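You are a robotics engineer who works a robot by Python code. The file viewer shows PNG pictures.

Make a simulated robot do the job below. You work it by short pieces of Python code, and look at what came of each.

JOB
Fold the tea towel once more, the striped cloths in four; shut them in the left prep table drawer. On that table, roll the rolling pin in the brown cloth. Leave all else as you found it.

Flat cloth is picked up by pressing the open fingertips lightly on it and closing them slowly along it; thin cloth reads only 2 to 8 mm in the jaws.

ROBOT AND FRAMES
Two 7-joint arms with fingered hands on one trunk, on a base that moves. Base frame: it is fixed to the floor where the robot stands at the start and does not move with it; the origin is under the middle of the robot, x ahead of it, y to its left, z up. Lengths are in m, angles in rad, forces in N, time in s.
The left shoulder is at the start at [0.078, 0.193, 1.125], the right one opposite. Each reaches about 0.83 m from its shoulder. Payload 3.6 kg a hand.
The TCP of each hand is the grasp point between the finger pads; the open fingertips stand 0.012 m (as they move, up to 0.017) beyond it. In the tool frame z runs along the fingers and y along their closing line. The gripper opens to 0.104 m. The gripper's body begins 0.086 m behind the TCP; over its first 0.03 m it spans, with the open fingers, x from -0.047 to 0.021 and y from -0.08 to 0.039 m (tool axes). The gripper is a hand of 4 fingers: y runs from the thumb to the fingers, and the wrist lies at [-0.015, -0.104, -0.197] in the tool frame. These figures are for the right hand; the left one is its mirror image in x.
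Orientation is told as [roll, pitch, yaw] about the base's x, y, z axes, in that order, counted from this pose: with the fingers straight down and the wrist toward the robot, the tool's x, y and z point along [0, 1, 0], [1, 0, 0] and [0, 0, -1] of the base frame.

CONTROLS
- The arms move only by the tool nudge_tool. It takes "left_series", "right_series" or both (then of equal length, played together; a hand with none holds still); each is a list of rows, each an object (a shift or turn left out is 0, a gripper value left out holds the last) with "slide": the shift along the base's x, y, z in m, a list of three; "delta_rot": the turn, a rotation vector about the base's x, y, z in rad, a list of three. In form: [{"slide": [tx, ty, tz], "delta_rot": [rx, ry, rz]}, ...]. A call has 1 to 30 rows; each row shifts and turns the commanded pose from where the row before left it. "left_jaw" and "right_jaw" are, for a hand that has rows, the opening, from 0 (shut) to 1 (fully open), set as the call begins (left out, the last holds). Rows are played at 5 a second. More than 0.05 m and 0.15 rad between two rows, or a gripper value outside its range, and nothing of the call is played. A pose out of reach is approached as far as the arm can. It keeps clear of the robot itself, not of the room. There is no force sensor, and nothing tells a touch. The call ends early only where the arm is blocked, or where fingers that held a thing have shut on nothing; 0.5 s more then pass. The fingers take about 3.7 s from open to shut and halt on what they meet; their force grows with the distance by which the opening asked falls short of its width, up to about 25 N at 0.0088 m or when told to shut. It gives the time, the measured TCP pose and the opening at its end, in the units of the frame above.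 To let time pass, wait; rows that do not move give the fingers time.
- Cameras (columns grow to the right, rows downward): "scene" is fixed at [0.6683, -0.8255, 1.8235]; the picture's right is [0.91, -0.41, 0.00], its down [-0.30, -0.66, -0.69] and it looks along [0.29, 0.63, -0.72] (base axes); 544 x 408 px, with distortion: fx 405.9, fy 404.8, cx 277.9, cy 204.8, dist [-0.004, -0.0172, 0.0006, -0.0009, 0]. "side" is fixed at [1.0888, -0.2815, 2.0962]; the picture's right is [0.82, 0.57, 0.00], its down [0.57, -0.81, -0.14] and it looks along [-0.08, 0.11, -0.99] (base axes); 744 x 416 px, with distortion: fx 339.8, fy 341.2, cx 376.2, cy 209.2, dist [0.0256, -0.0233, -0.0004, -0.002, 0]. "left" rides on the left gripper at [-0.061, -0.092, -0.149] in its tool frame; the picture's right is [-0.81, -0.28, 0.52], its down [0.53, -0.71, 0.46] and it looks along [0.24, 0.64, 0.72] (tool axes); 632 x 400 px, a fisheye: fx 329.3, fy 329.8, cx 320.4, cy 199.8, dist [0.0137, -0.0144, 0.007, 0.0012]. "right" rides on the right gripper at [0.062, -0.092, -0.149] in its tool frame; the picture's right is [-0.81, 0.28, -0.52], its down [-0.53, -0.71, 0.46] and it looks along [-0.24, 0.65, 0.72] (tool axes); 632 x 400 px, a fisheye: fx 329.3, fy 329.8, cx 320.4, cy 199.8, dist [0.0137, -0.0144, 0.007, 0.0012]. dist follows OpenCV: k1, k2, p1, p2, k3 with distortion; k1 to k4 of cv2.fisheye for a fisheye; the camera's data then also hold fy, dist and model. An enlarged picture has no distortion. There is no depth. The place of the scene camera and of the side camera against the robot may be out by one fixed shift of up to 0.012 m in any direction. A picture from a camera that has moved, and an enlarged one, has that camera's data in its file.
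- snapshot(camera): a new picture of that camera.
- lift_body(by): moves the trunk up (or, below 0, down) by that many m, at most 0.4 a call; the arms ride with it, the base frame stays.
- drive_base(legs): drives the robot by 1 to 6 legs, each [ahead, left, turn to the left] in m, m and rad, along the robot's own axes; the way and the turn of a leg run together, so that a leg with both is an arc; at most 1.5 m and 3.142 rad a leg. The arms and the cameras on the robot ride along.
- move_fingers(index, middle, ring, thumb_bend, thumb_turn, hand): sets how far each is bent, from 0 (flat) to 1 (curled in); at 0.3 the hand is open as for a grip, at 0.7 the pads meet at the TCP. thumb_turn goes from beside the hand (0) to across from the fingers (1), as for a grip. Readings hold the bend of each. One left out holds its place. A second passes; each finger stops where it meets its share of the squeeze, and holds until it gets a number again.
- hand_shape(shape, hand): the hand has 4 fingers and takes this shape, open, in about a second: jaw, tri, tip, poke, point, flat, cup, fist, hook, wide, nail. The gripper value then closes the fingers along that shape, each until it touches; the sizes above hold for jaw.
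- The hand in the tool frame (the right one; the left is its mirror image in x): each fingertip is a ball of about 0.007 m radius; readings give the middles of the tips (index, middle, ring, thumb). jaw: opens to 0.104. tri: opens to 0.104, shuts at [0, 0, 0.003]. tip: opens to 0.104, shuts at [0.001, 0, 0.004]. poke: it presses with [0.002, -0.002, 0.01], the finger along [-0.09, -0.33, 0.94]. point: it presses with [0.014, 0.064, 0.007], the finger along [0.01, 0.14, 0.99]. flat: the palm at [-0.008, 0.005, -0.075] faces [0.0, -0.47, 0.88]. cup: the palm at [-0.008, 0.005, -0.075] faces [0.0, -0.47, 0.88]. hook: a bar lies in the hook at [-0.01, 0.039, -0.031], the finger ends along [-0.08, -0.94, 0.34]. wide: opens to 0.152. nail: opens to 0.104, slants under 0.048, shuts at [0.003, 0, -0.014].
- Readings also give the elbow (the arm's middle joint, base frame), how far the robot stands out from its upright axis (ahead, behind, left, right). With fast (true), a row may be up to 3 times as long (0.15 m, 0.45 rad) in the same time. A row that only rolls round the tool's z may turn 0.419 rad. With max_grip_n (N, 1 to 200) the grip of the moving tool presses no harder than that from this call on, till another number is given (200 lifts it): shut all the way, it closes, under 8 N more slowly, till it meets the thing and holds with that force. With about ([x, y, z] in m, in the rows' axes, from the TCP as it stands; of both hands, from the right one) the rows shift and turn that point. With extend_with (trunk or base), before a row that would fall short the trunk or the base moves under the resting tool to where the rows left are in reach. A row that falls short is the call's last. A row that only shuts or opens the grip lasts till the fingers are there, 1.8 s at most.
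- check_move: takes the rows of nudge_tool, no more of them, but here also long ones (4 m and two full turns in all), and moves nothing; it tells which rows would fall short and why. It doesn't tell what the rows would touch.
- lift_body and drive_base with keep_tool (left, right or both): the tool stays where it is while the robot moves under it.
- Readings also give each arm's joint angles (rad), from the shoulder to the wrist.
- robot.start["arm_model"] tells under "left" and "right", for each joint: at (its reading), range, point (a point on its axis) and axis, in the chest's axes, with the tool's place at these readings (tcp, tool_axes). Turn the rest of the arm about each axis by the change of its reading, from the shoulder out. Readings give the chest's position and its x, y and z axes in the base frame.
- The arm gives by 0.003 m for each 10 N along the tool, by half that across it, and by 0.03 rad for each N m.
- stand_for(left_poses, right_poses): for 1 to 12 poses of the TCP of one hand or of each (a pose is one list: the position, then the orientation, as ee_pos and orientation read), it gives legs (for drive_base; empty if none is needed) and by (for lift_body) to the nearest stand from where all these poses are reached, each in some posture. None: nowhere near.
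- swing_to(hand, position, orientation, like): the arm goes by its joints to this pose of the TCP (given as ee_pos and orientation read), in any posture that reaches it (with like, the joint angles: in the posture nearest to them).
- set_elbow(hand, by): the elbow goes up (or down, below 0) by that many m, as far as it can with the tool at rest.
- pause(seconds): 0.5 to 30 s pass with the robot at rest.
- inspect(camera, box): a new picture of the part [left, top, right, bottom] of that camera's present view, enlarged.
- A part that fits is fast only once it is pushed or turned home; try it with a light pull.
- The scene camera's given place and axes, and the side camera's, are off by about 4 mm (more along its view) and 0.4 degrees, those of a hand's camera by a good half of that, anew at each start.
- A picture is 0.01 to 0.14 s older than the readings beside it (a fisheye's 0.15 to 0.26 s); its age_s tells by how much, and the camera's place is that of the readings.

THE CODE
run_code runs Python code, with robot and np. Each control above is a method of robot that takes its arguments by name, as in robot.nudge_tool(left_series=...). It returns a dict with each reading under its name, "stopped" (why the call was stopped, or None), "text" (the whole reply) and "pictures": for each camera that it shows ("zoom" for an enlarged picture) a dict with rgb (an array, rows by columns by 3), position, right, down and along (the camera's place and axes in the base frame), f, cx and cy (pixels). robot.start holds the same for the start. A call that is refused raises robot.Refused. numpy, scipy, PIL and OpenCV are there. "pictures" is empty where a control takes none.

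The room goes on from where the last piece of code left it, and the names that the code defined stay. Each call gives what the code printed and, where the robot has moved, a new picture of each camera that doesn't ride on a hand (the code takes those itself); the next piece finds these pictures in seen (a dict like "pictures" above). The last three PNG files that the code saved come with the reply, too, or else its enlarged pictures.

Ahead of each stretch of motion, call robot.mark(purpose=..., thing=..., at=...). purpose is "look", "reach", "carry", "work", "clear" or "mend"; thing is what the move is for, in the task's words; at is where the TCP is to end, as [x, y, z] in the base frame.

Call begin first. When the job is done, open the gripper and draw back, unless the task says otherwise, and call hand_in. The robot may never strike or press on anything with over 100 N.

Request:
begin()

```text
The code runs in /workdir/runs/start0.
clock: 0.0
left_ee_pos: [0.3866, 0.2405, 0.8094]
left_orientation: [0.002, 0.0, 0.0]
left_width: 0.1038
left_shape: jaw
left_bend: [0.3, 0.3, 0.3, 0.3, 0.97]
left_fingertips: [[-0.0062, 0.0581, 0.0032], [0.0111, 0.0592, 0.004], [0.0279, 0.0597, 0.0], [0.0002, -0.0585, 0.002]]
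left_joint angles: [0.365, 0.384, 0.126, 2.505, 0.353, -1.663, 0.232]
left_elbow: [0.055, 0.313, 0.837]
right_ee_pos: [0.5314, -0.1685, 0.8779]
right_orientation: [0.0, 0.0, 0.0]
right_width: 0.1038
right_shape: jaw
right_bend: [0.3, 0.3, 0.3, 0.3, 0.97]
right_fingertips: [[0.0063, 0.0575, 0.0033], [-0.0104, 0.0584, 0.0042], [-0.0285, 0.0597, -0.0007], [0.0007, -0.0591, 0.002]]
right_joint angles: [1.251, 0.71, -0.658, 2.087, 0.586, -1.642, 0.813]
right_elbow: [0.257, -0.383, 0.952]
trunk travel left (down, up): [-0.358, 0.178]
robot x, y, heading: [0.0019, 0.0016, -0.003]
stands out: [0.61, 0.27, 0.38, 0.46]
chest position: [0.0607, -0.0, 1.1354]
chest axes: [[0.8557, 0.0, -0.5174], [0.0, 1.0, 0.0], [0.5174, 0.0, 0.8557]]
at 0 s; pictures: scene, side
```

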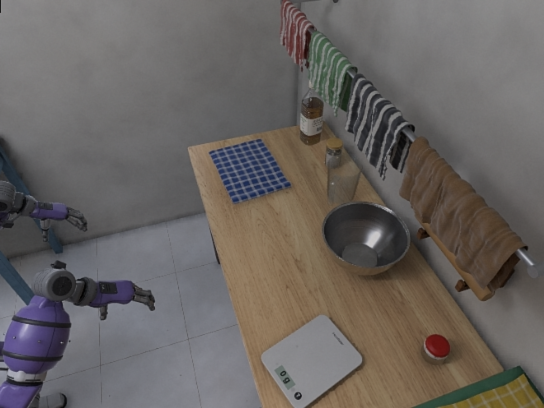

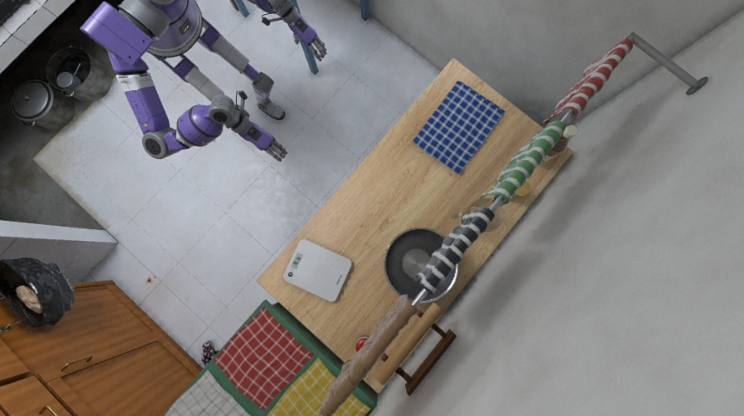

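```python
from PIL import Image
import cv2, json
print(robot.start.keys())
for k,v in robot.start.items():
    if k not in('pictures','text'): print(k, v)
def save(p,name,scale=1):
    im=Image.fromarray(p['rgb'])
    if scale!=1: im=im.resize((int(im.width*scale),int(im.height*scale)),Image.LANCZOS)
    im.save(name)
r=robot.snapshot(camera='left'); print(r['pictures'].keys()); pl=r['pictures']['left']; save(pl,'l.png',2)
r=robot.snapshot(camera='right'); pr=r['pictures']['right']; save(pr,'r.png',2)
print({k:v for k,v in pl.items() if k!='rgb'})
r=robot.snapshot(camera='scene'); ps=r['pictures']['scene']; save(ps,'s.png',2)
print({k:v for k,v in ps.items() if k!='rgb'})
```

```text
dict_keys(['stopped', 'text', 'clock', 'left_ee_pos', 'left_orientation', 'left_width', 'left_shape', 'left_bend', 'left_fingertips', 'left_joint angles', 'left_elbow', 'right_ee_pos', 'right_orientation', 'right_width', 'right_shape', 'right_bend', 'right_fingertips', 'right_joint angles', 'right_elbow', 'trunk travel left (down, up)', 'robot x, y, heading', 'stands out', 'chest position', 'chest axes', 'pictures', 'arm_model'])
stopped None
clock 0.0
left_ee_pos [0.3866, 0.2405, 0.8094]
left_orientation [0.002, 0.0, 0.0]
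left_width 0.1038
left_shape jaw
left_bend [0.3, 0.3, 0.3, 0.3, 0.97]
left_fingertips [[-0.0062, 0.0581, 0.0032], [0.0111, 0.0592, 0.004], [0.0279, 0.0597, 0.0], [0.0002, -0.0585, 0.002]]
left_joint angles [0.365, 0.384, 0.126, 2.505, 0.353, -1.663, 0.232]
left_elbow [0.055, 0.313, 0.837]
right_ee_pos [0.5314, -0.1685, 0.8779]
right_orientation [0.0, 0.0, 0.0]
right_width 0.1038
right_shape jaw
right_bend [0.3, 0.3, 0.3, 0.3, 0.97]
right_fingertips [[0.0063, 0.0575, 0.0033], [-0.0104, 0.0584, 0.0042], [-0.0285, 0.0597, -0.0007], [0.0007, -0.0591, 0.002]]
right_joint angles [1.251, 0.71, -0.658, 2.087, 0.586, -1.642, 0.813]
right_elbow [0.257, -0.383, 0.952]
trunk travel left (down, up) [-0.358, 0.178]
robot x, y, heading [0.0019, 0.0016, -0.003]
stands out [0.61, 0.27, 0.38, 0.46]
chest position [0.0607, -0.0, 1.1354]
chest axes [[0.8557, 0.0, -0.5174], [0.0, 1.0, 0.0], [0.5174, 0.0, 0.8557]]
arm_model {'left': {'at': [0.36512, 0.38327, 0.12636, 2.5042, 0.35273, -1.6626, 0.23283], 'range': [[-1.15192, 2.96706], [-0.40143, 2.56563], [-2.56563, 2.56563], [0.03491, 2.51327], [-2.86234, 2.86234], [-2.00713, 2.00713], [-3.00197, 3.00197]], 'point': [[0.02, 0.1246, 0.0], [0.02, 0.1926, 0.0], [0.051, 0.2276, -0.0811], [0.1498, 0.3127, -0.2587], [0.2023, 0.3006, -0.1784], [0.2562, 0.2554, 0.0044], [0.3072, 0.2554, -0.0161]], 'axis': [[0.0, -1.0, 0.0], [0.9341, 0.0, 0.357], [-0.3311, -0.3739, 0.8663], [0.2502, -0.9201, -0.3015], [-0.2753, 0.2309, -0.9332], [-0.0859, -0.9727, -0.2154], [-0.9282, -0.0004, 0.372]], 'slides': [False, False, False, False, False, False, False], 'tcp': [0.4476, 0.2405, -0.1104], 'tool_axes': [[0.0, 1.0, 0.0012], [0.8557, -0.0007, 0.5174], [0.5174, 0.001, -0.8557]]}, 'right': {'at': [1.25175, 0.71017, -0.65764, 2.08829, 0.5873, -1.64166, 0.81367], 'range':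 [[-1.15192, 2.96706], [-0.40143, 2.56563], [-2.56563, 2.56563], [0.03491, 2.51327], [-2.86234, 2.86234], [-2.00713, 2.00713], [-3.00197, 3.00197]], 'point': [[0.02, -0.1246, 0.0], [0.02, -0.1926, 0.0], [0.0874, -0.2536, -0.0223], [0.2629, -0.3825, -0.0559], [0.3076, -0.3255, 0.0081], [0.3445, -0.1835, 0.1378], [0.3955, -0.1835, 0.1174]], 'axis': [[0.0, -1.0, 0.0], [-0.3136, 0.0, -0.9495], [0.72, -0.652, -0.2378], [-0.2983, -0.6001, 0.7422], [0.1885, 0.7253, 0.6621], [0.2701, -0.6865, 0.6751], [0.9285, 0.0001, -0.3714]], 'slides': [False, False, False, False, False, False, False], 'tcp': [0.536, -0.1685, 0.0232], 'tool_axes': [[-0.0003, 1.0, -0.0004], [0.8554, 0.0005, 0.518], [0.518, -0.0002, -0.8554]]}}
dict_keys(['left'])
{'position': array([0.2929, 0.1788, 0.9578]), 'right': array([-0.2772, -0.809 , -0.5184]), 'down': array([-0.7127,  0.5349, -0.4538]), 'along': array([ 0.6443,  0.2437, -0.7249]), 'f': 329.3, 'cx': 320.4, 'cy': 199.8, 'fy': 329.8, 'dist': array([ 0.0137, -0.0144,  0.007 ,  0.0012]), 'model': 'fisheye', 'age_s': 0.155}
{'position': array([ 0.6683, -0.8255,  1.8235]), 'right': array([ 0.9106, -0.4133,  0.    ]), 'down': array([-0.2976, -0.6558, -0.6937]), 'along': array([ 0.2867,  0.6317, -0.7202]), 'f': 405.9, 'cx': 277.9, 'cy': 204.8, 'fy': 404.8, 'dist': array([-0.004 , -0.0172,  0.0006, -0.0009,  0.    ]), 'model': 'radial', 'age_s': 0.065}
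at 0 s; pictures: l.png, r.png, s.png
```

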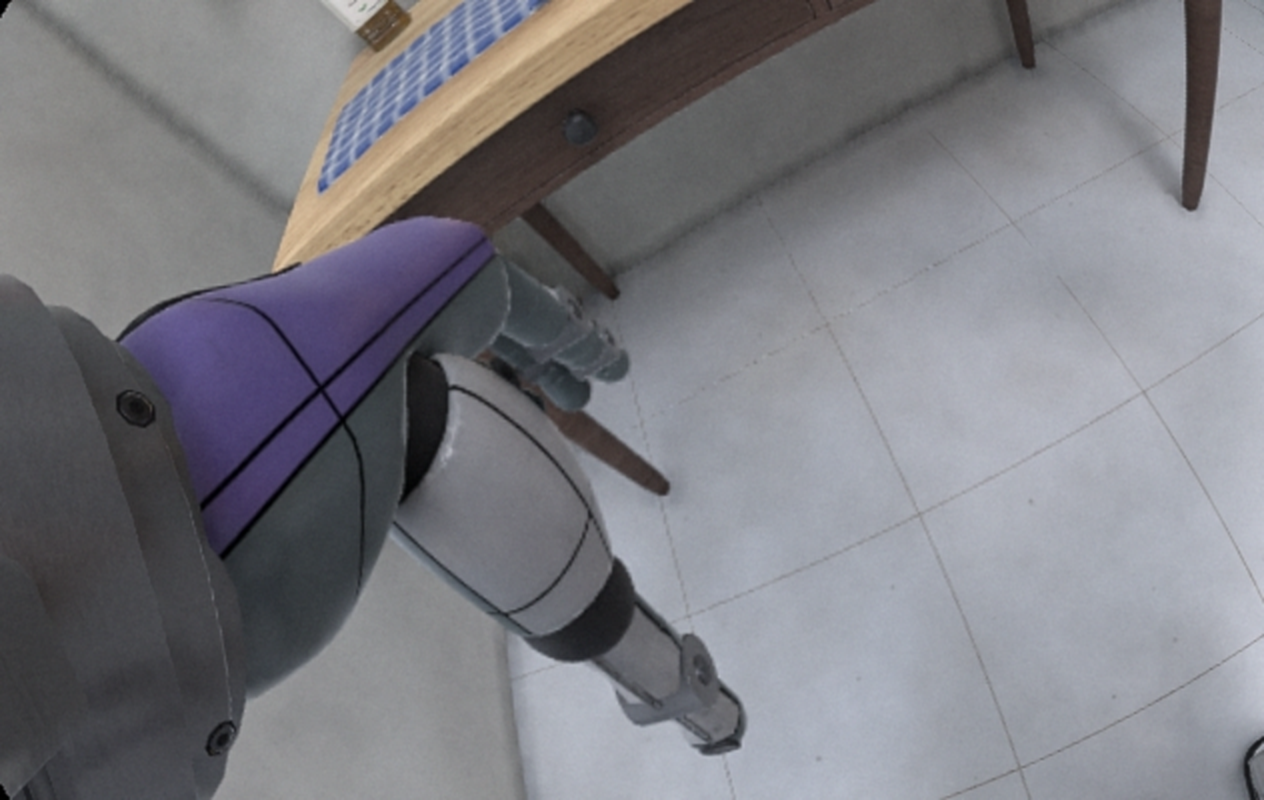

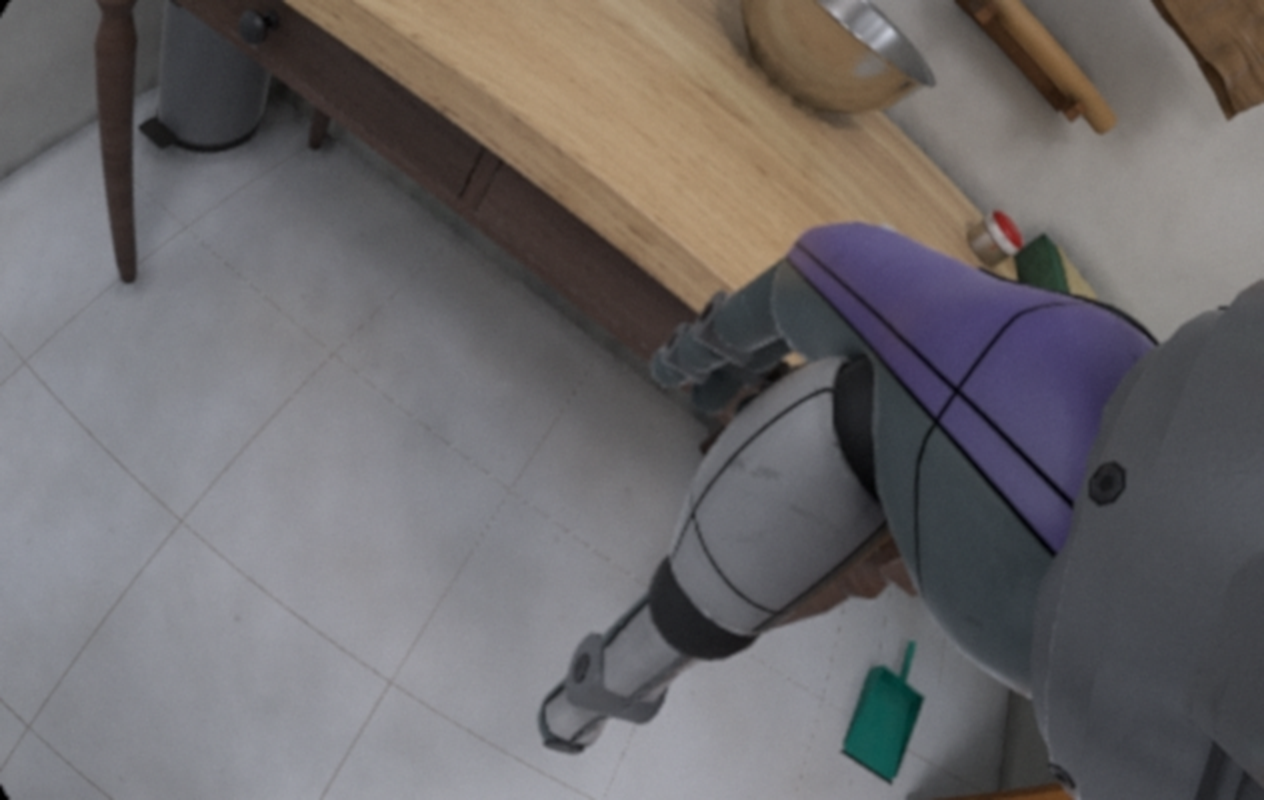

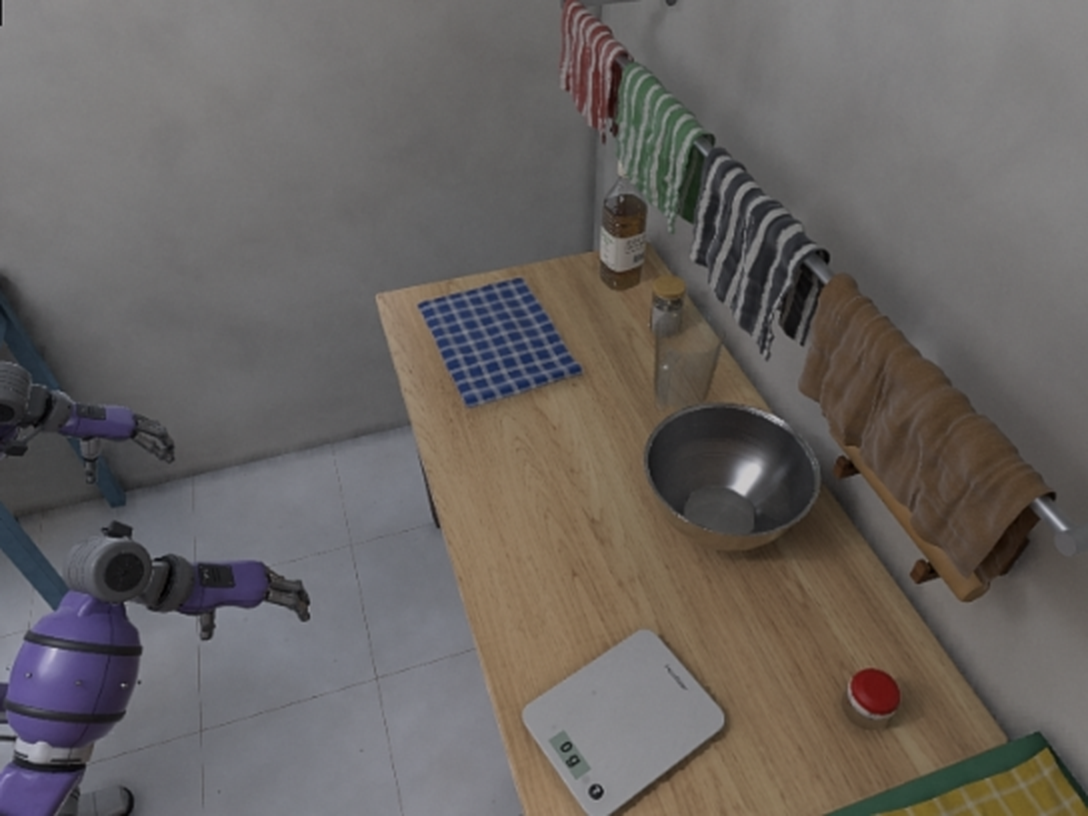

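```python
def zoom(cam,box,name=None):
    r=robot.inspect(camera=cam,box=list(box)); p=r['pictures']['zoom']
    if name: save(p,name)
    return p
z1=zoom('scene',[180,110,330,222],'z1.png'); print({k:v for k,v in z1.items() if k!='rgb'}, z1['rgb'].shape)
z2=zoom('scene',[250,0,450,200],'z2.png'); print(z2['rgb'].shape)
z3=zoom('scene',[370,120,544,310],'z3.png')
```

```text
{'position': array([ 0.6683, -0.8255,  1.8235]), 'right': array([ 0.9106, -0.4133,  0.    ]), 'down': array([-0.2976, -0.6558, -0.6937]), 'along': array([ 0.2867,  0.6317, -0.7202]), 'f': 1471.4, 'cx': 354.8, 'cy': 345.9, 'age_s': 0.065} (410, 544, 3)
(410, 544, 3)
at 0 s; pictures: z1.png, z2.png, z3.png
```

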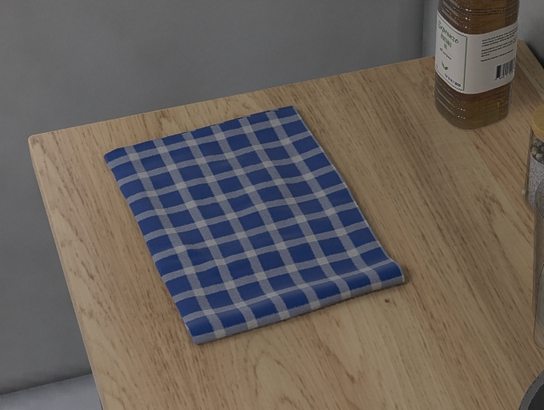

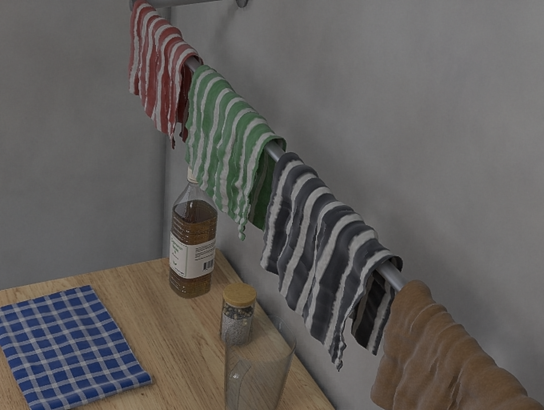

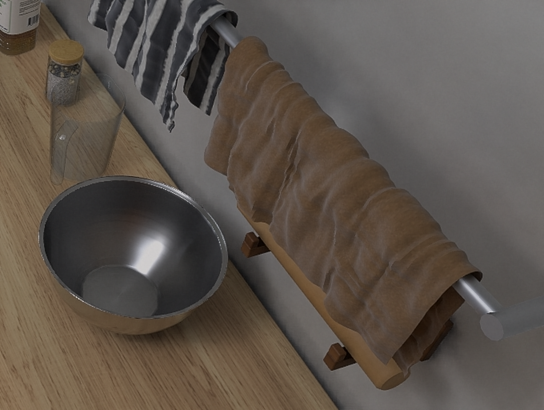

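```python
z4=zoom('side',[380,40,600,220],'z4.png'); print({k:v for k,v in z4.items() if k!='rgb'}, z4['rgb'].shape)
z5=zoom('side',[300,180,520,416],'z5.png')
z6=zoom('side',[470,10,720,220],'z6.png')
```

```text
{'position': array([ 1.0888, -0.2815,  2.0962]), 'right': array([0.8198, 0.5726, 0.    ]), 'down': array([ 0.5674, -0.8122, -0.1355]), 'along': array([-0.0776,  0.1111, -0.9908]), 'f': 794.0, 'cx': 106.6, 'cy': 391.7, 'age_s': 0.118} (417, 744, 3)
at 0 s; pictures: z4.png, z5.png, z6.png
```

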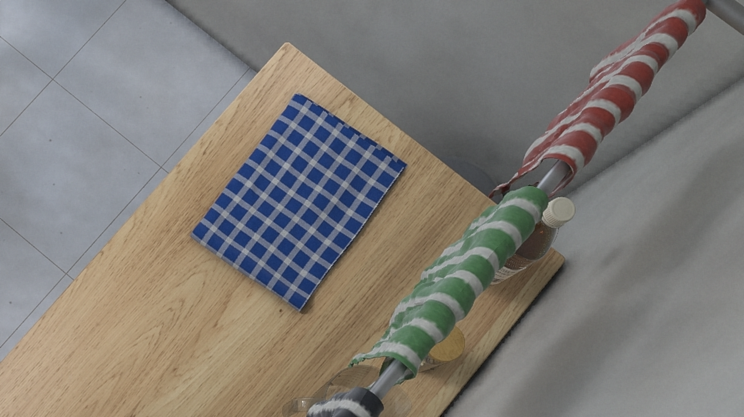

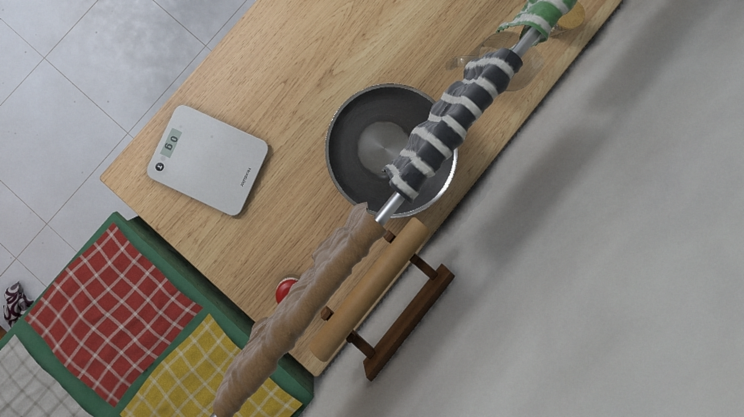

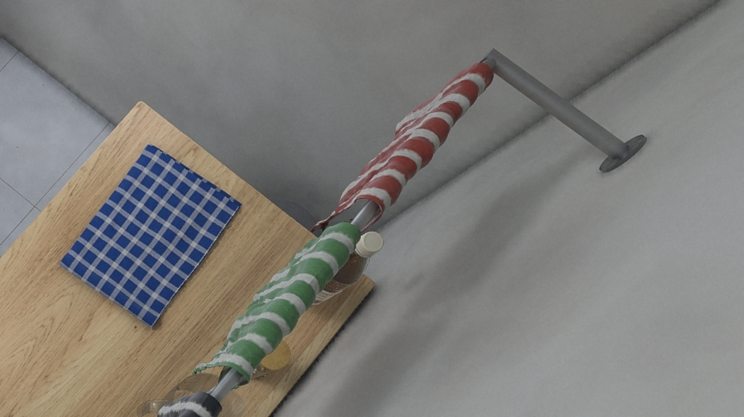

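```python
np.set_printoptions(precision=4,suppress=True)
def ray(p,u,v):
    fx=p['f']; fy=p.get('fy',fx); K=np.array([[fx,0,p['cx']],[0,fy,p['cy']],[0,0,1.]])
    pt=np.array([[[u,v]]],float)
    m=p.get('model')
    if m=='fisheye': x,y=cv2.fisheye.undistortPoints(pt,K,np.array(p['dist'],float).reshape(4,1))[0,0]
    elif m is not None and 'dist' in p: x,y=cv2.undistortPoints(pt,K,np.array(p['dist'],float))[0,0]
    else: x,y=(u-p['cx'])/fx,(v-p['cy'])/fy
    d=x*np.array(p['right'])+y*np.array(p['down'])+np.array(p['along'])
    return np.array(p['position'],float),d/np.linalg.norm(d)
def proj(p,X):
    X=np.atleast_2d(np.array(X,float))-np.array(p['position'])
    C=np.stack([X@np.array(p['right']),X@np.array(p['down']),X@np.array(p['along'])],1)
    fx=p['f']; fy=p.get('fy',fx); K=np.array([[fx,0,p['cx']],[0,fy,p['cy']],[0,0,1.]])
    m=p.get('model')
    if m=='fisheye':
        r=np.hypot(C[:,0],C[:,1])+1e-12; th=np.arctan2(r,C[:,2]); k=p['dist']
        td=th*(1+k[0]*th**2+k[1]*th**4+k[2]*th**6+k[3]*th**8)
        return np.stack([fx*td*C[:,0]/r+p['cx'],fy*td*C[:,1]/r+p['cy']],1)
    if m is not None and 'dist' in p:
        return cv2.projectPoints(C,np.zeros(3),np.zeros(3),K,np.array(p['dist'],float))[0][:,0]
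    return np.stack([fx*C[:,0]/C[:,2]+p['cx'],fy*C[:,1]/C[:,2]+p['cy']],1)
def onz(p,u,v,z):
    o,d=ray(p,u,v); return o+d*(z-o[2])/d[2]
def onplane(p,u,v,P,n):
    o,d=ray(p,u,v); n=np.array(n,float); return o+d*((np.array(P)-o)@n)/(d@n)
def tri(*obs):
    A=np.zeros((3,3)); b=np.zeros(3); rs=[]
    for p,u,v in obs:
        o,d=ray(p,u,v); M=np.eye(3)-np.outer(d,d); A+=M; b+=M@o; rs.append((o,M))
    X=np.linalg.solve(A,b)
    return X,[round(float(np.linalg.norm(M@(X-o))),4) for o,M in rs]
print('table corner FL',tri((z1,27,137),(z4,287,41)))
print('table corner BL',tri((z1,524,42),(z4,565,258)))
print('towel FL',tri((z1,104,154),(z4,297,94)))
print('towel BL',tri((z1,294,106),(z4,406,164)))
print('towel BR',tri((z1,408,279),(z4,301,311)))
print('towel FR',tri((z1,196,343),(z4,191,237)))
print('pin right end',tri((z3,393,381),(z5,319,356)))
print('oil cap',tri((z2,193,172),(z4,562,209)))
print('spice jar',tri((z2,239,292),(z4,447,343)))
print('rail at brown/black gap',tri((z3,228,33),(z5,391,207)))
print('rail at black/green gap',tri((z2,275,151),(z5,528,41)))
print('rail at green/red gap',tri((z2,193,64),(z4,553,178)))
```

```text
table corner FL (array([0.8848, 0.5843, 0.7515]), [0.0012, 0.0012])
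table corner BL (array([1.5113, 0.5227, 0.7453]), [0.0047, 0.0047])
towel FL (array([0.9557, 0.5041, 0.7606]), [0.0001, 0.0001])
towel BL (array([1.1882, 0.5033, 0.7582]), [0.0033, 0.0033])
towel BR (array([1.1801, 0.173 , 0.7618]), [0.0024, 0.0024])
towel FR (array([0.9483, 0.1763, 0.7602]), [0.0006, 0.0006])
pin right end (array([ 1.3107, -0.5783,  1.0078]), [0.0025, 0.0025])
oil cap (array([1.3818, 0.4243, 1.017 ]), [0.0022, 0.0022])
spice jar (array([1.3867, 0.2281, 0.8665]), [0.0016, 0.0016])
rail at brown/black gap (array([ 1.2226, -0.2972,  1.3025]), [0.0026, 0.0026])
rail at black/green gap (array([ 1.2516, -0.0144,  1.3017]), [0.003, 0.003])
rail at green/red gap (array([1.2784, 0.2626, 1.3021]), [0.0029, 0.0029])
at 0 s; pictures: none, as the robot has not moved
```

```python
pd=robot.snapshot(camera='side')['pictures']['side']
def topview(p,z,x0,x1,y0,y1,res=0.001,grid=0.1,name=None):
    # image: up=+x, left=+y
    H=int((x1-x0)/res); W=int((y1-y0)/res)
    xs=x1-(np.arange(H)+.5)*res; ys=y1-(np.arange(W)+.5)*res
    X,Y=np.meshgrid(xs,ys,indexing='ij')
    P=np.stack([X.ravel(),Y.ravel(),np.full(X.size,z)],1)
    uv=proj(p,P).astype(np.float32)
    im=cv2.remap(p['rgb'],uv[:,0].reshape(H,W),uv[:,1].reshape(H,W),cv2.INTER_CUBIC).copy()
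    if grid:
        ov=im.copy()
        for x in np.arange(np.ceil(x0/grid)*grid,x1,grid):
            r=int((x1-x)/res); cv2.line(ov,(0,r),(W,r),(255,255,0),1)
        for y in np.arange(np.ceil(y0/grid)*grid,y1,grid):
            c=int((y1-y)/res); cv2.line(ov,(c,0),(c,H),(255,255,0),1)
        im=cv2.addWeighted(im,0.65,ov,0.35,0)
        for x in np.arange(np.ceil(x0/grid)*grid,x1,grid):
            r=int((x1-x)/res); cv2.putText(im,'%.2f'%x,(2,r-2),0,0.4,(255,255,255),1)
        for y in np.arange(np.ceil(y0/grid)*grid,y1,grid):
            c=int((y1-y)/res); cv2.putText(im,'%.2f'%y,(c+2,12),0,0.4,(255,255,255),1)
    if name: Image.fromarray(im).save(name)
    return im
topview(pd,0.75,0.4,1.7,-1.0,0.9,0.0015,name='t1.png')
topview(ps,0.75,0.4,1.7,-1.0,0.9,0.0015,name='t2.png')
print('FR corner',onz(z5,100,178,0.75),'BR',onz(z5,316,377,0.75), 'FL',onz(z4,287,41,.75),'BL',onz(z4,565,258,.75))
print('rail L end',onz(z6,490,58,1.302),'wall mount',onz(z6,622,153,1.302))
print('rail R end',onz(z3,492,325,1.302))
# knob
print('knob',tri((pl,579/2,127/2),(pr,254/2,27/2)))
```

```text
FR corner [ 0.764  -0.6235  0.75  ] BR [ 1.3841 -0.6885  0.75  ] FL [0.8835 0.586  0.75  ] BL [1.5062 0.523  0.75  ]
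rail L end [1.3047 0.5366 1.302 ] wall mount [1.5048 0.5179 1.302 ]
rail R end [ 1.1767 -0.661   1.302 ]
knob (array([0.8632, 0.23  , 0.6816]), [0.0017, 0.0017])
at 0 s; pictures: t1.png, t2.png
```

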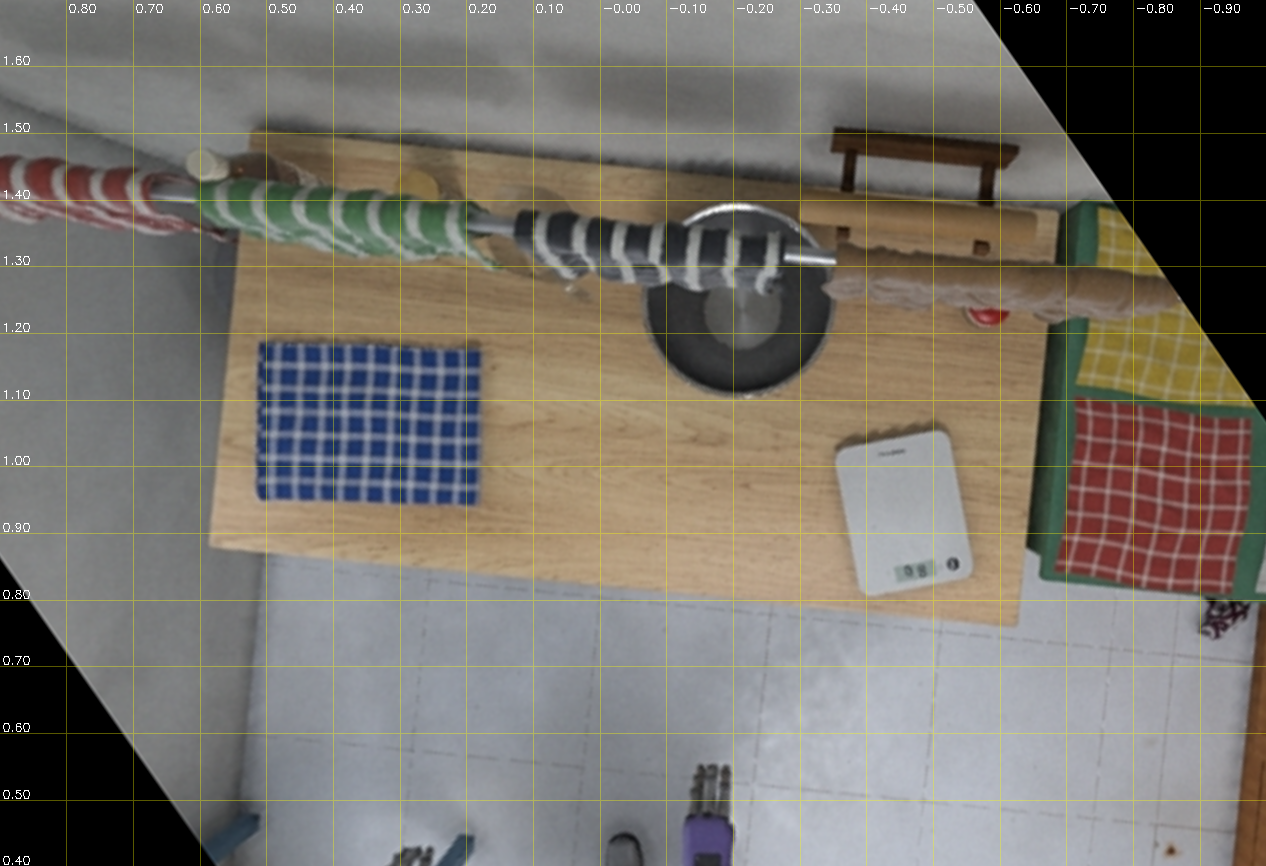

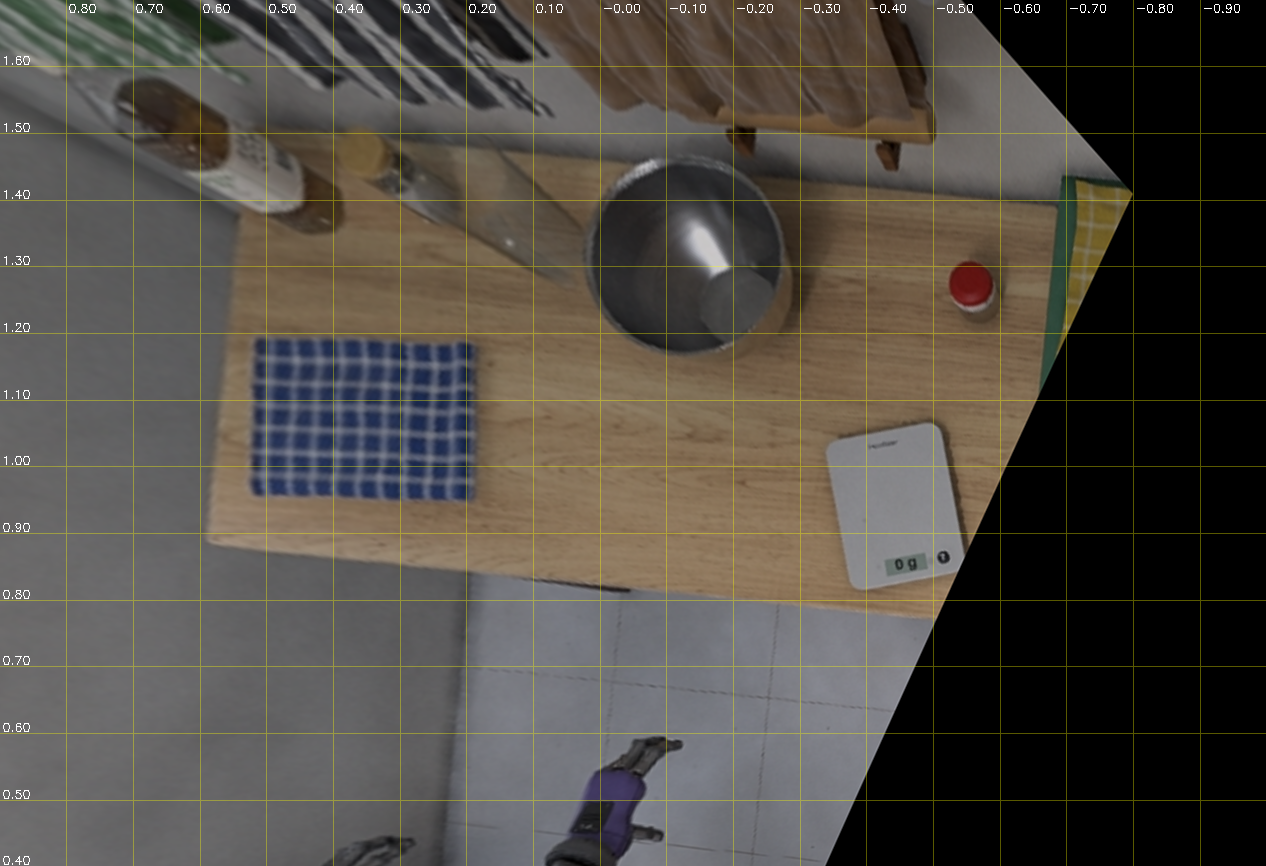

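```python
zr=zoom('scene',[255,0,345,80]); save(zr,'z1.png',2)
zg=zoom('scene',[285,25,385,125]); save(zg,'z2.png',2)
zk=zoom('scene',[325,65,435,190]); save(zk,'z3.png',2)
```

```text
at 0 s; pictures: z1.png, z2.png, z3.png
```

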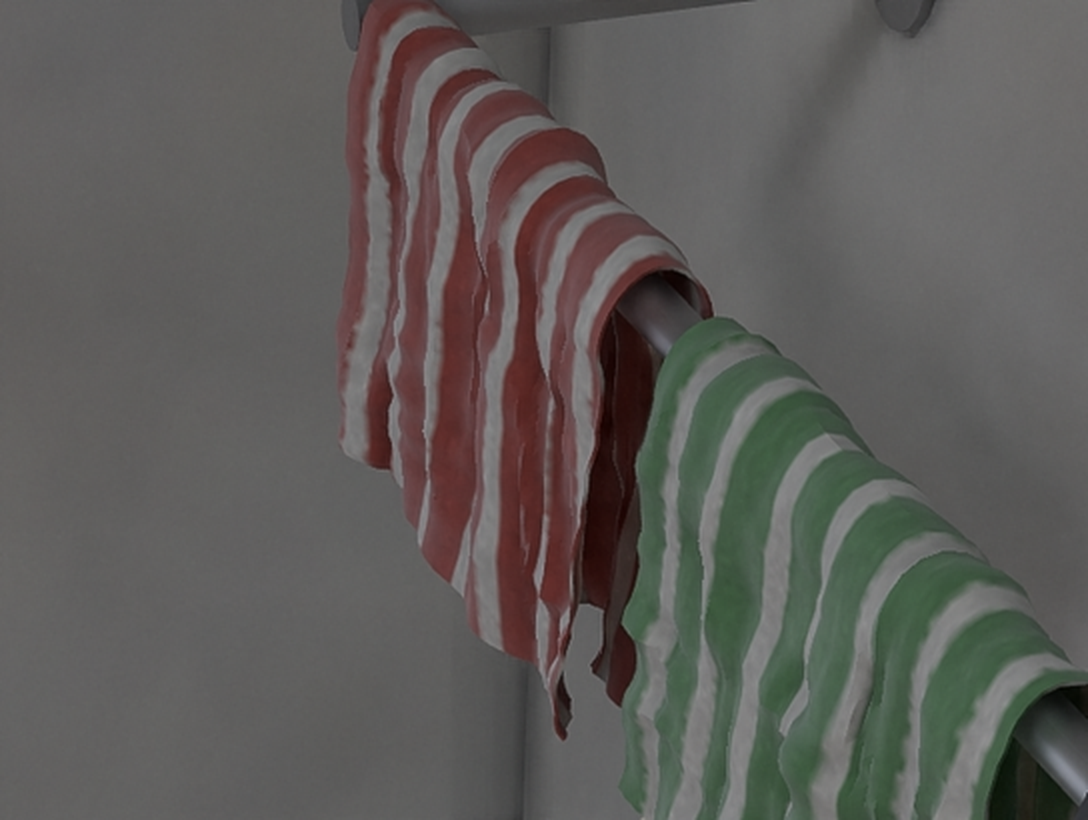

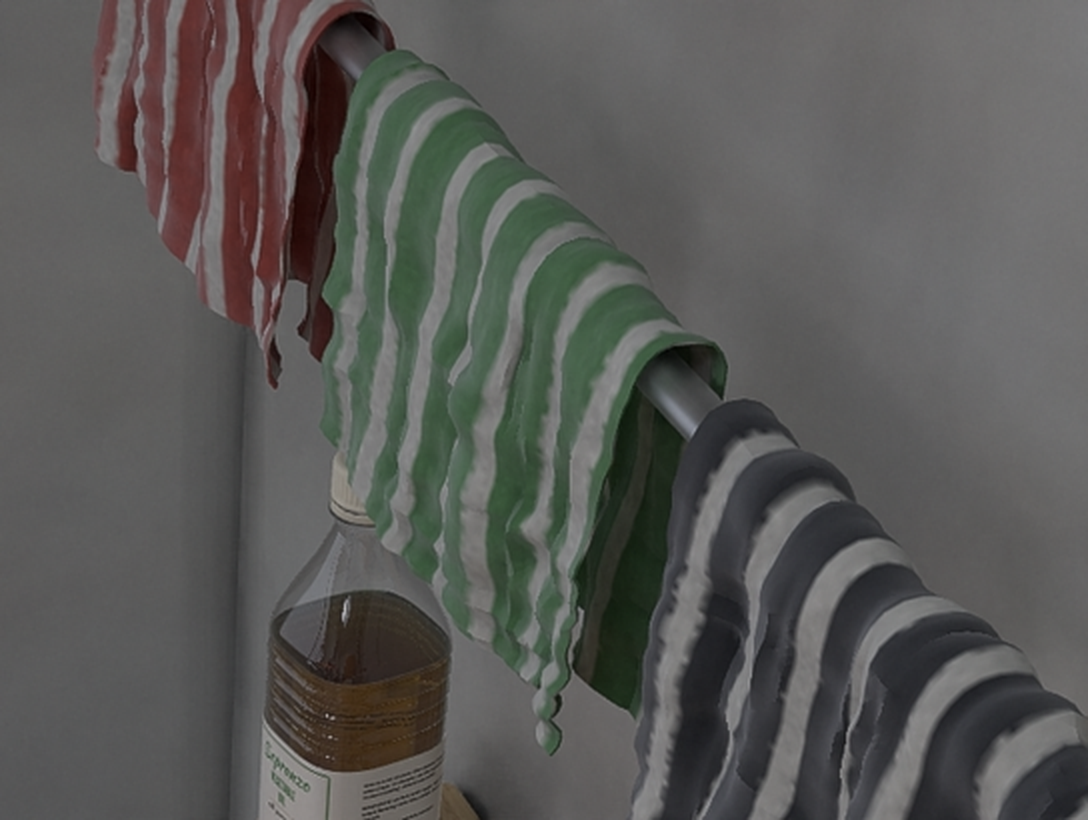

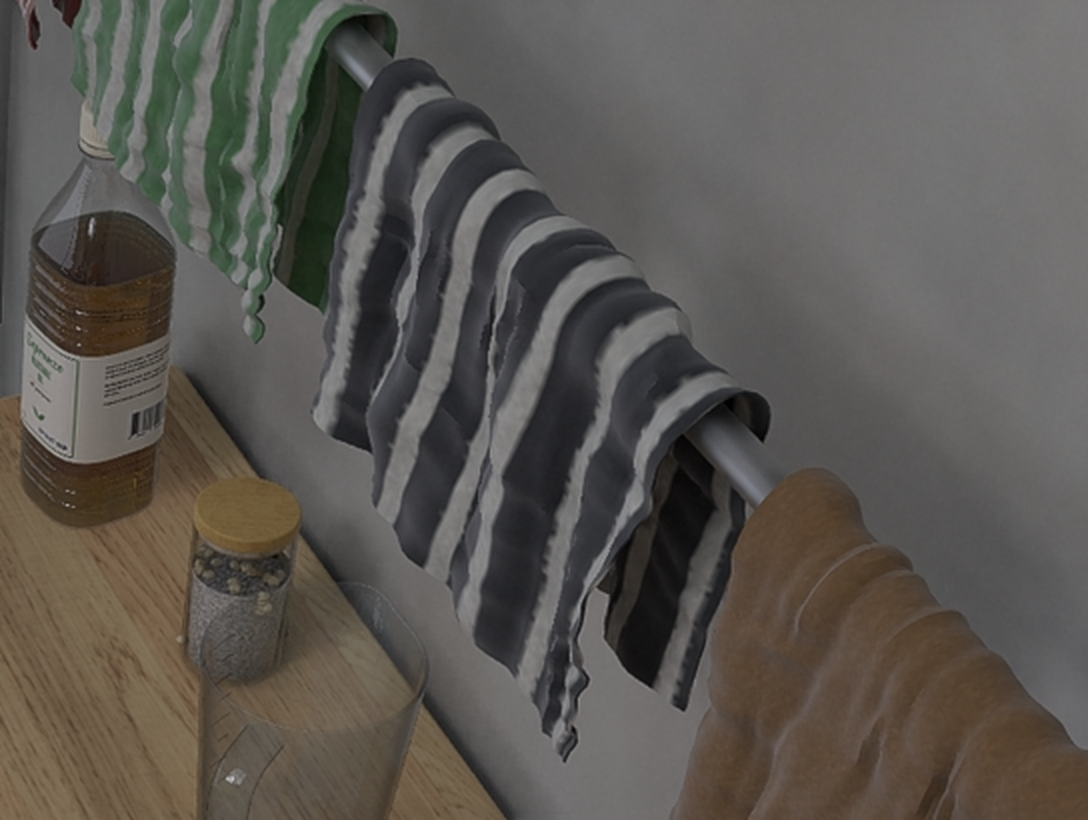

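```python
TH=-0.0990
OT=np.array([0.8245,-0.0195,0.]); EA=np.array([np.cos(TH),np.sin(TH),0]); EB=np.array([-np.sin(TH),np.cos(TH),0]); EZ=np.array([0,0,1.])
RT=np.stack([EA,EB,EZ],1)
def W(a,b=None,z=None):
    v=np.array(a if b is None else [a,b,z],float); return OT+v@RT.T
def T(X): return (np.array(X,float)-OT)@RT
def ona(p,u,v,a): return T(onplane(p,u,v,W(a,0,0),EA))
for nm,X in dict(knob=[0.8632,0.23,0.6816],r1=[1.2226,-0.2972,1.3025],r2=[1.2516,-0.0144,1.3017],r3=[1.2784,0.2626,1.3021],rl=[1.3047,0.5366,1.302],rr=[1.1767,-0.661,1.302],pin=[1.3107,-0.5783,1.0078],tFL=[0.9557,0.5041,0.76],tBL=[1.1882,0.5033,0.76],tBR=[1.1801,0.173,0.76],tFR=[0.9483,0.1763,0.76],oil=[1.3818,0.4243,1.017],spice=[1.3867,0.2281,0.8665]).items(): print(nm,T(X))
print('red  front L',ona(zr,341/2,447/2,0.405),'front R',ona(zr,563/2,739/2,0.405),'back R',ona(zr,620/2,705/2,0.445),'top R',ona(zr,665/2,272/2,0.424),'top L',ona(zr,385/2,0,0.424))
print('green front L',ona(zg,322/2,432/2,0.405),'front R',ona(zg,552/2,755/2,0.405),'back R',ona(zg,636/2,714/2,0.445),'top R',ona(zg,690/2,345/2,0.424),'top L',ona(zg,395/2,50/2,0.424))
print('black front L',ona(zk,313/2,420/2,0.405),'front R',ona(zk,565/2,760/2,0.405),'back R',ona(zk,685/2,710/2,0.445),'top R',ona(zk,742/2,390/2,0.424),'top L',ona(zk,405/2,58/2,0.424))
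print('brown front L',ona(z3,205,160,0.405),'front R',ona(z3,384,362,0.405),'back R',ona(z3,405,368,0.445),'top R',ona(z3,470,270,0.424),'top L',ona(z3,250,38,0.424))
zb=zoom('scene',[385,125,544,310]); save(zb,'z1.png',2)
zrh=zoom('right',[400,0,632,160]); save(zrh,'z2.png',2)
zlh=zoom('left',[130,0,450,200]); save(zlh,'z3.png',2)
```

```text
knob [0.0139 0.2521 0.6816]
r1 [ 0.4236 -0.237   1.3025]
r2 [0.4245 0.0473 1.3017]
r3 [0.4238 0.3256 1.3021]
rl [0.4229 0.6008 1.302 ]
rr [ 0.4139 -0.6035  1.302 ]
pin [ 0.5391 -0.508   1.0078]
tFL [0.0788 0.534  0.76  ]
tBL [0.3102 0.5562 0.76  ]
tBR [0.3348 0.2267 0.76  ]
tFR [0.1038 0.2071 0.76  ]
oil [0.5107 0.4967 1.017 ]
spice [0.535  0.302  0.8665]
red  front L [0.405  0.5737 1.1583] front R [0.405  0.3486 1.1566] back R [0.445  0.396  1.1386] top R [0.424  0.3315 1.3128] top L [0.424  0.5845 1.3066]
green front L [0.405  0.2971 1.1636] front R [0.405  0.0739 1.1537] back R [0.445  0.0887 1.1533] top R [0.424  0.0511 1.3173] top L [0.424  0.2942 1.314 ]
black front L [0.405  0.0151 1.1522] front R [ 0.405  -0.2071  1.1475] back R [ 0.445  -0.217   1.1696] top R [ 0.424  -0.2242  1.321 ] top L [0.424  0.0175 1.3159]
brown front L [ 0.405  -0.2757  1.1662] front R [ 0.405  -0.5584  1.1897] back R [ 0.445  -0.5553  1.1549] top R [ 0.424  -0.5632  1.3132] top L [ 0.424  -0.265   1.3161]
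at 0 s; pictures: z1.png, z2.png, z3.png
```

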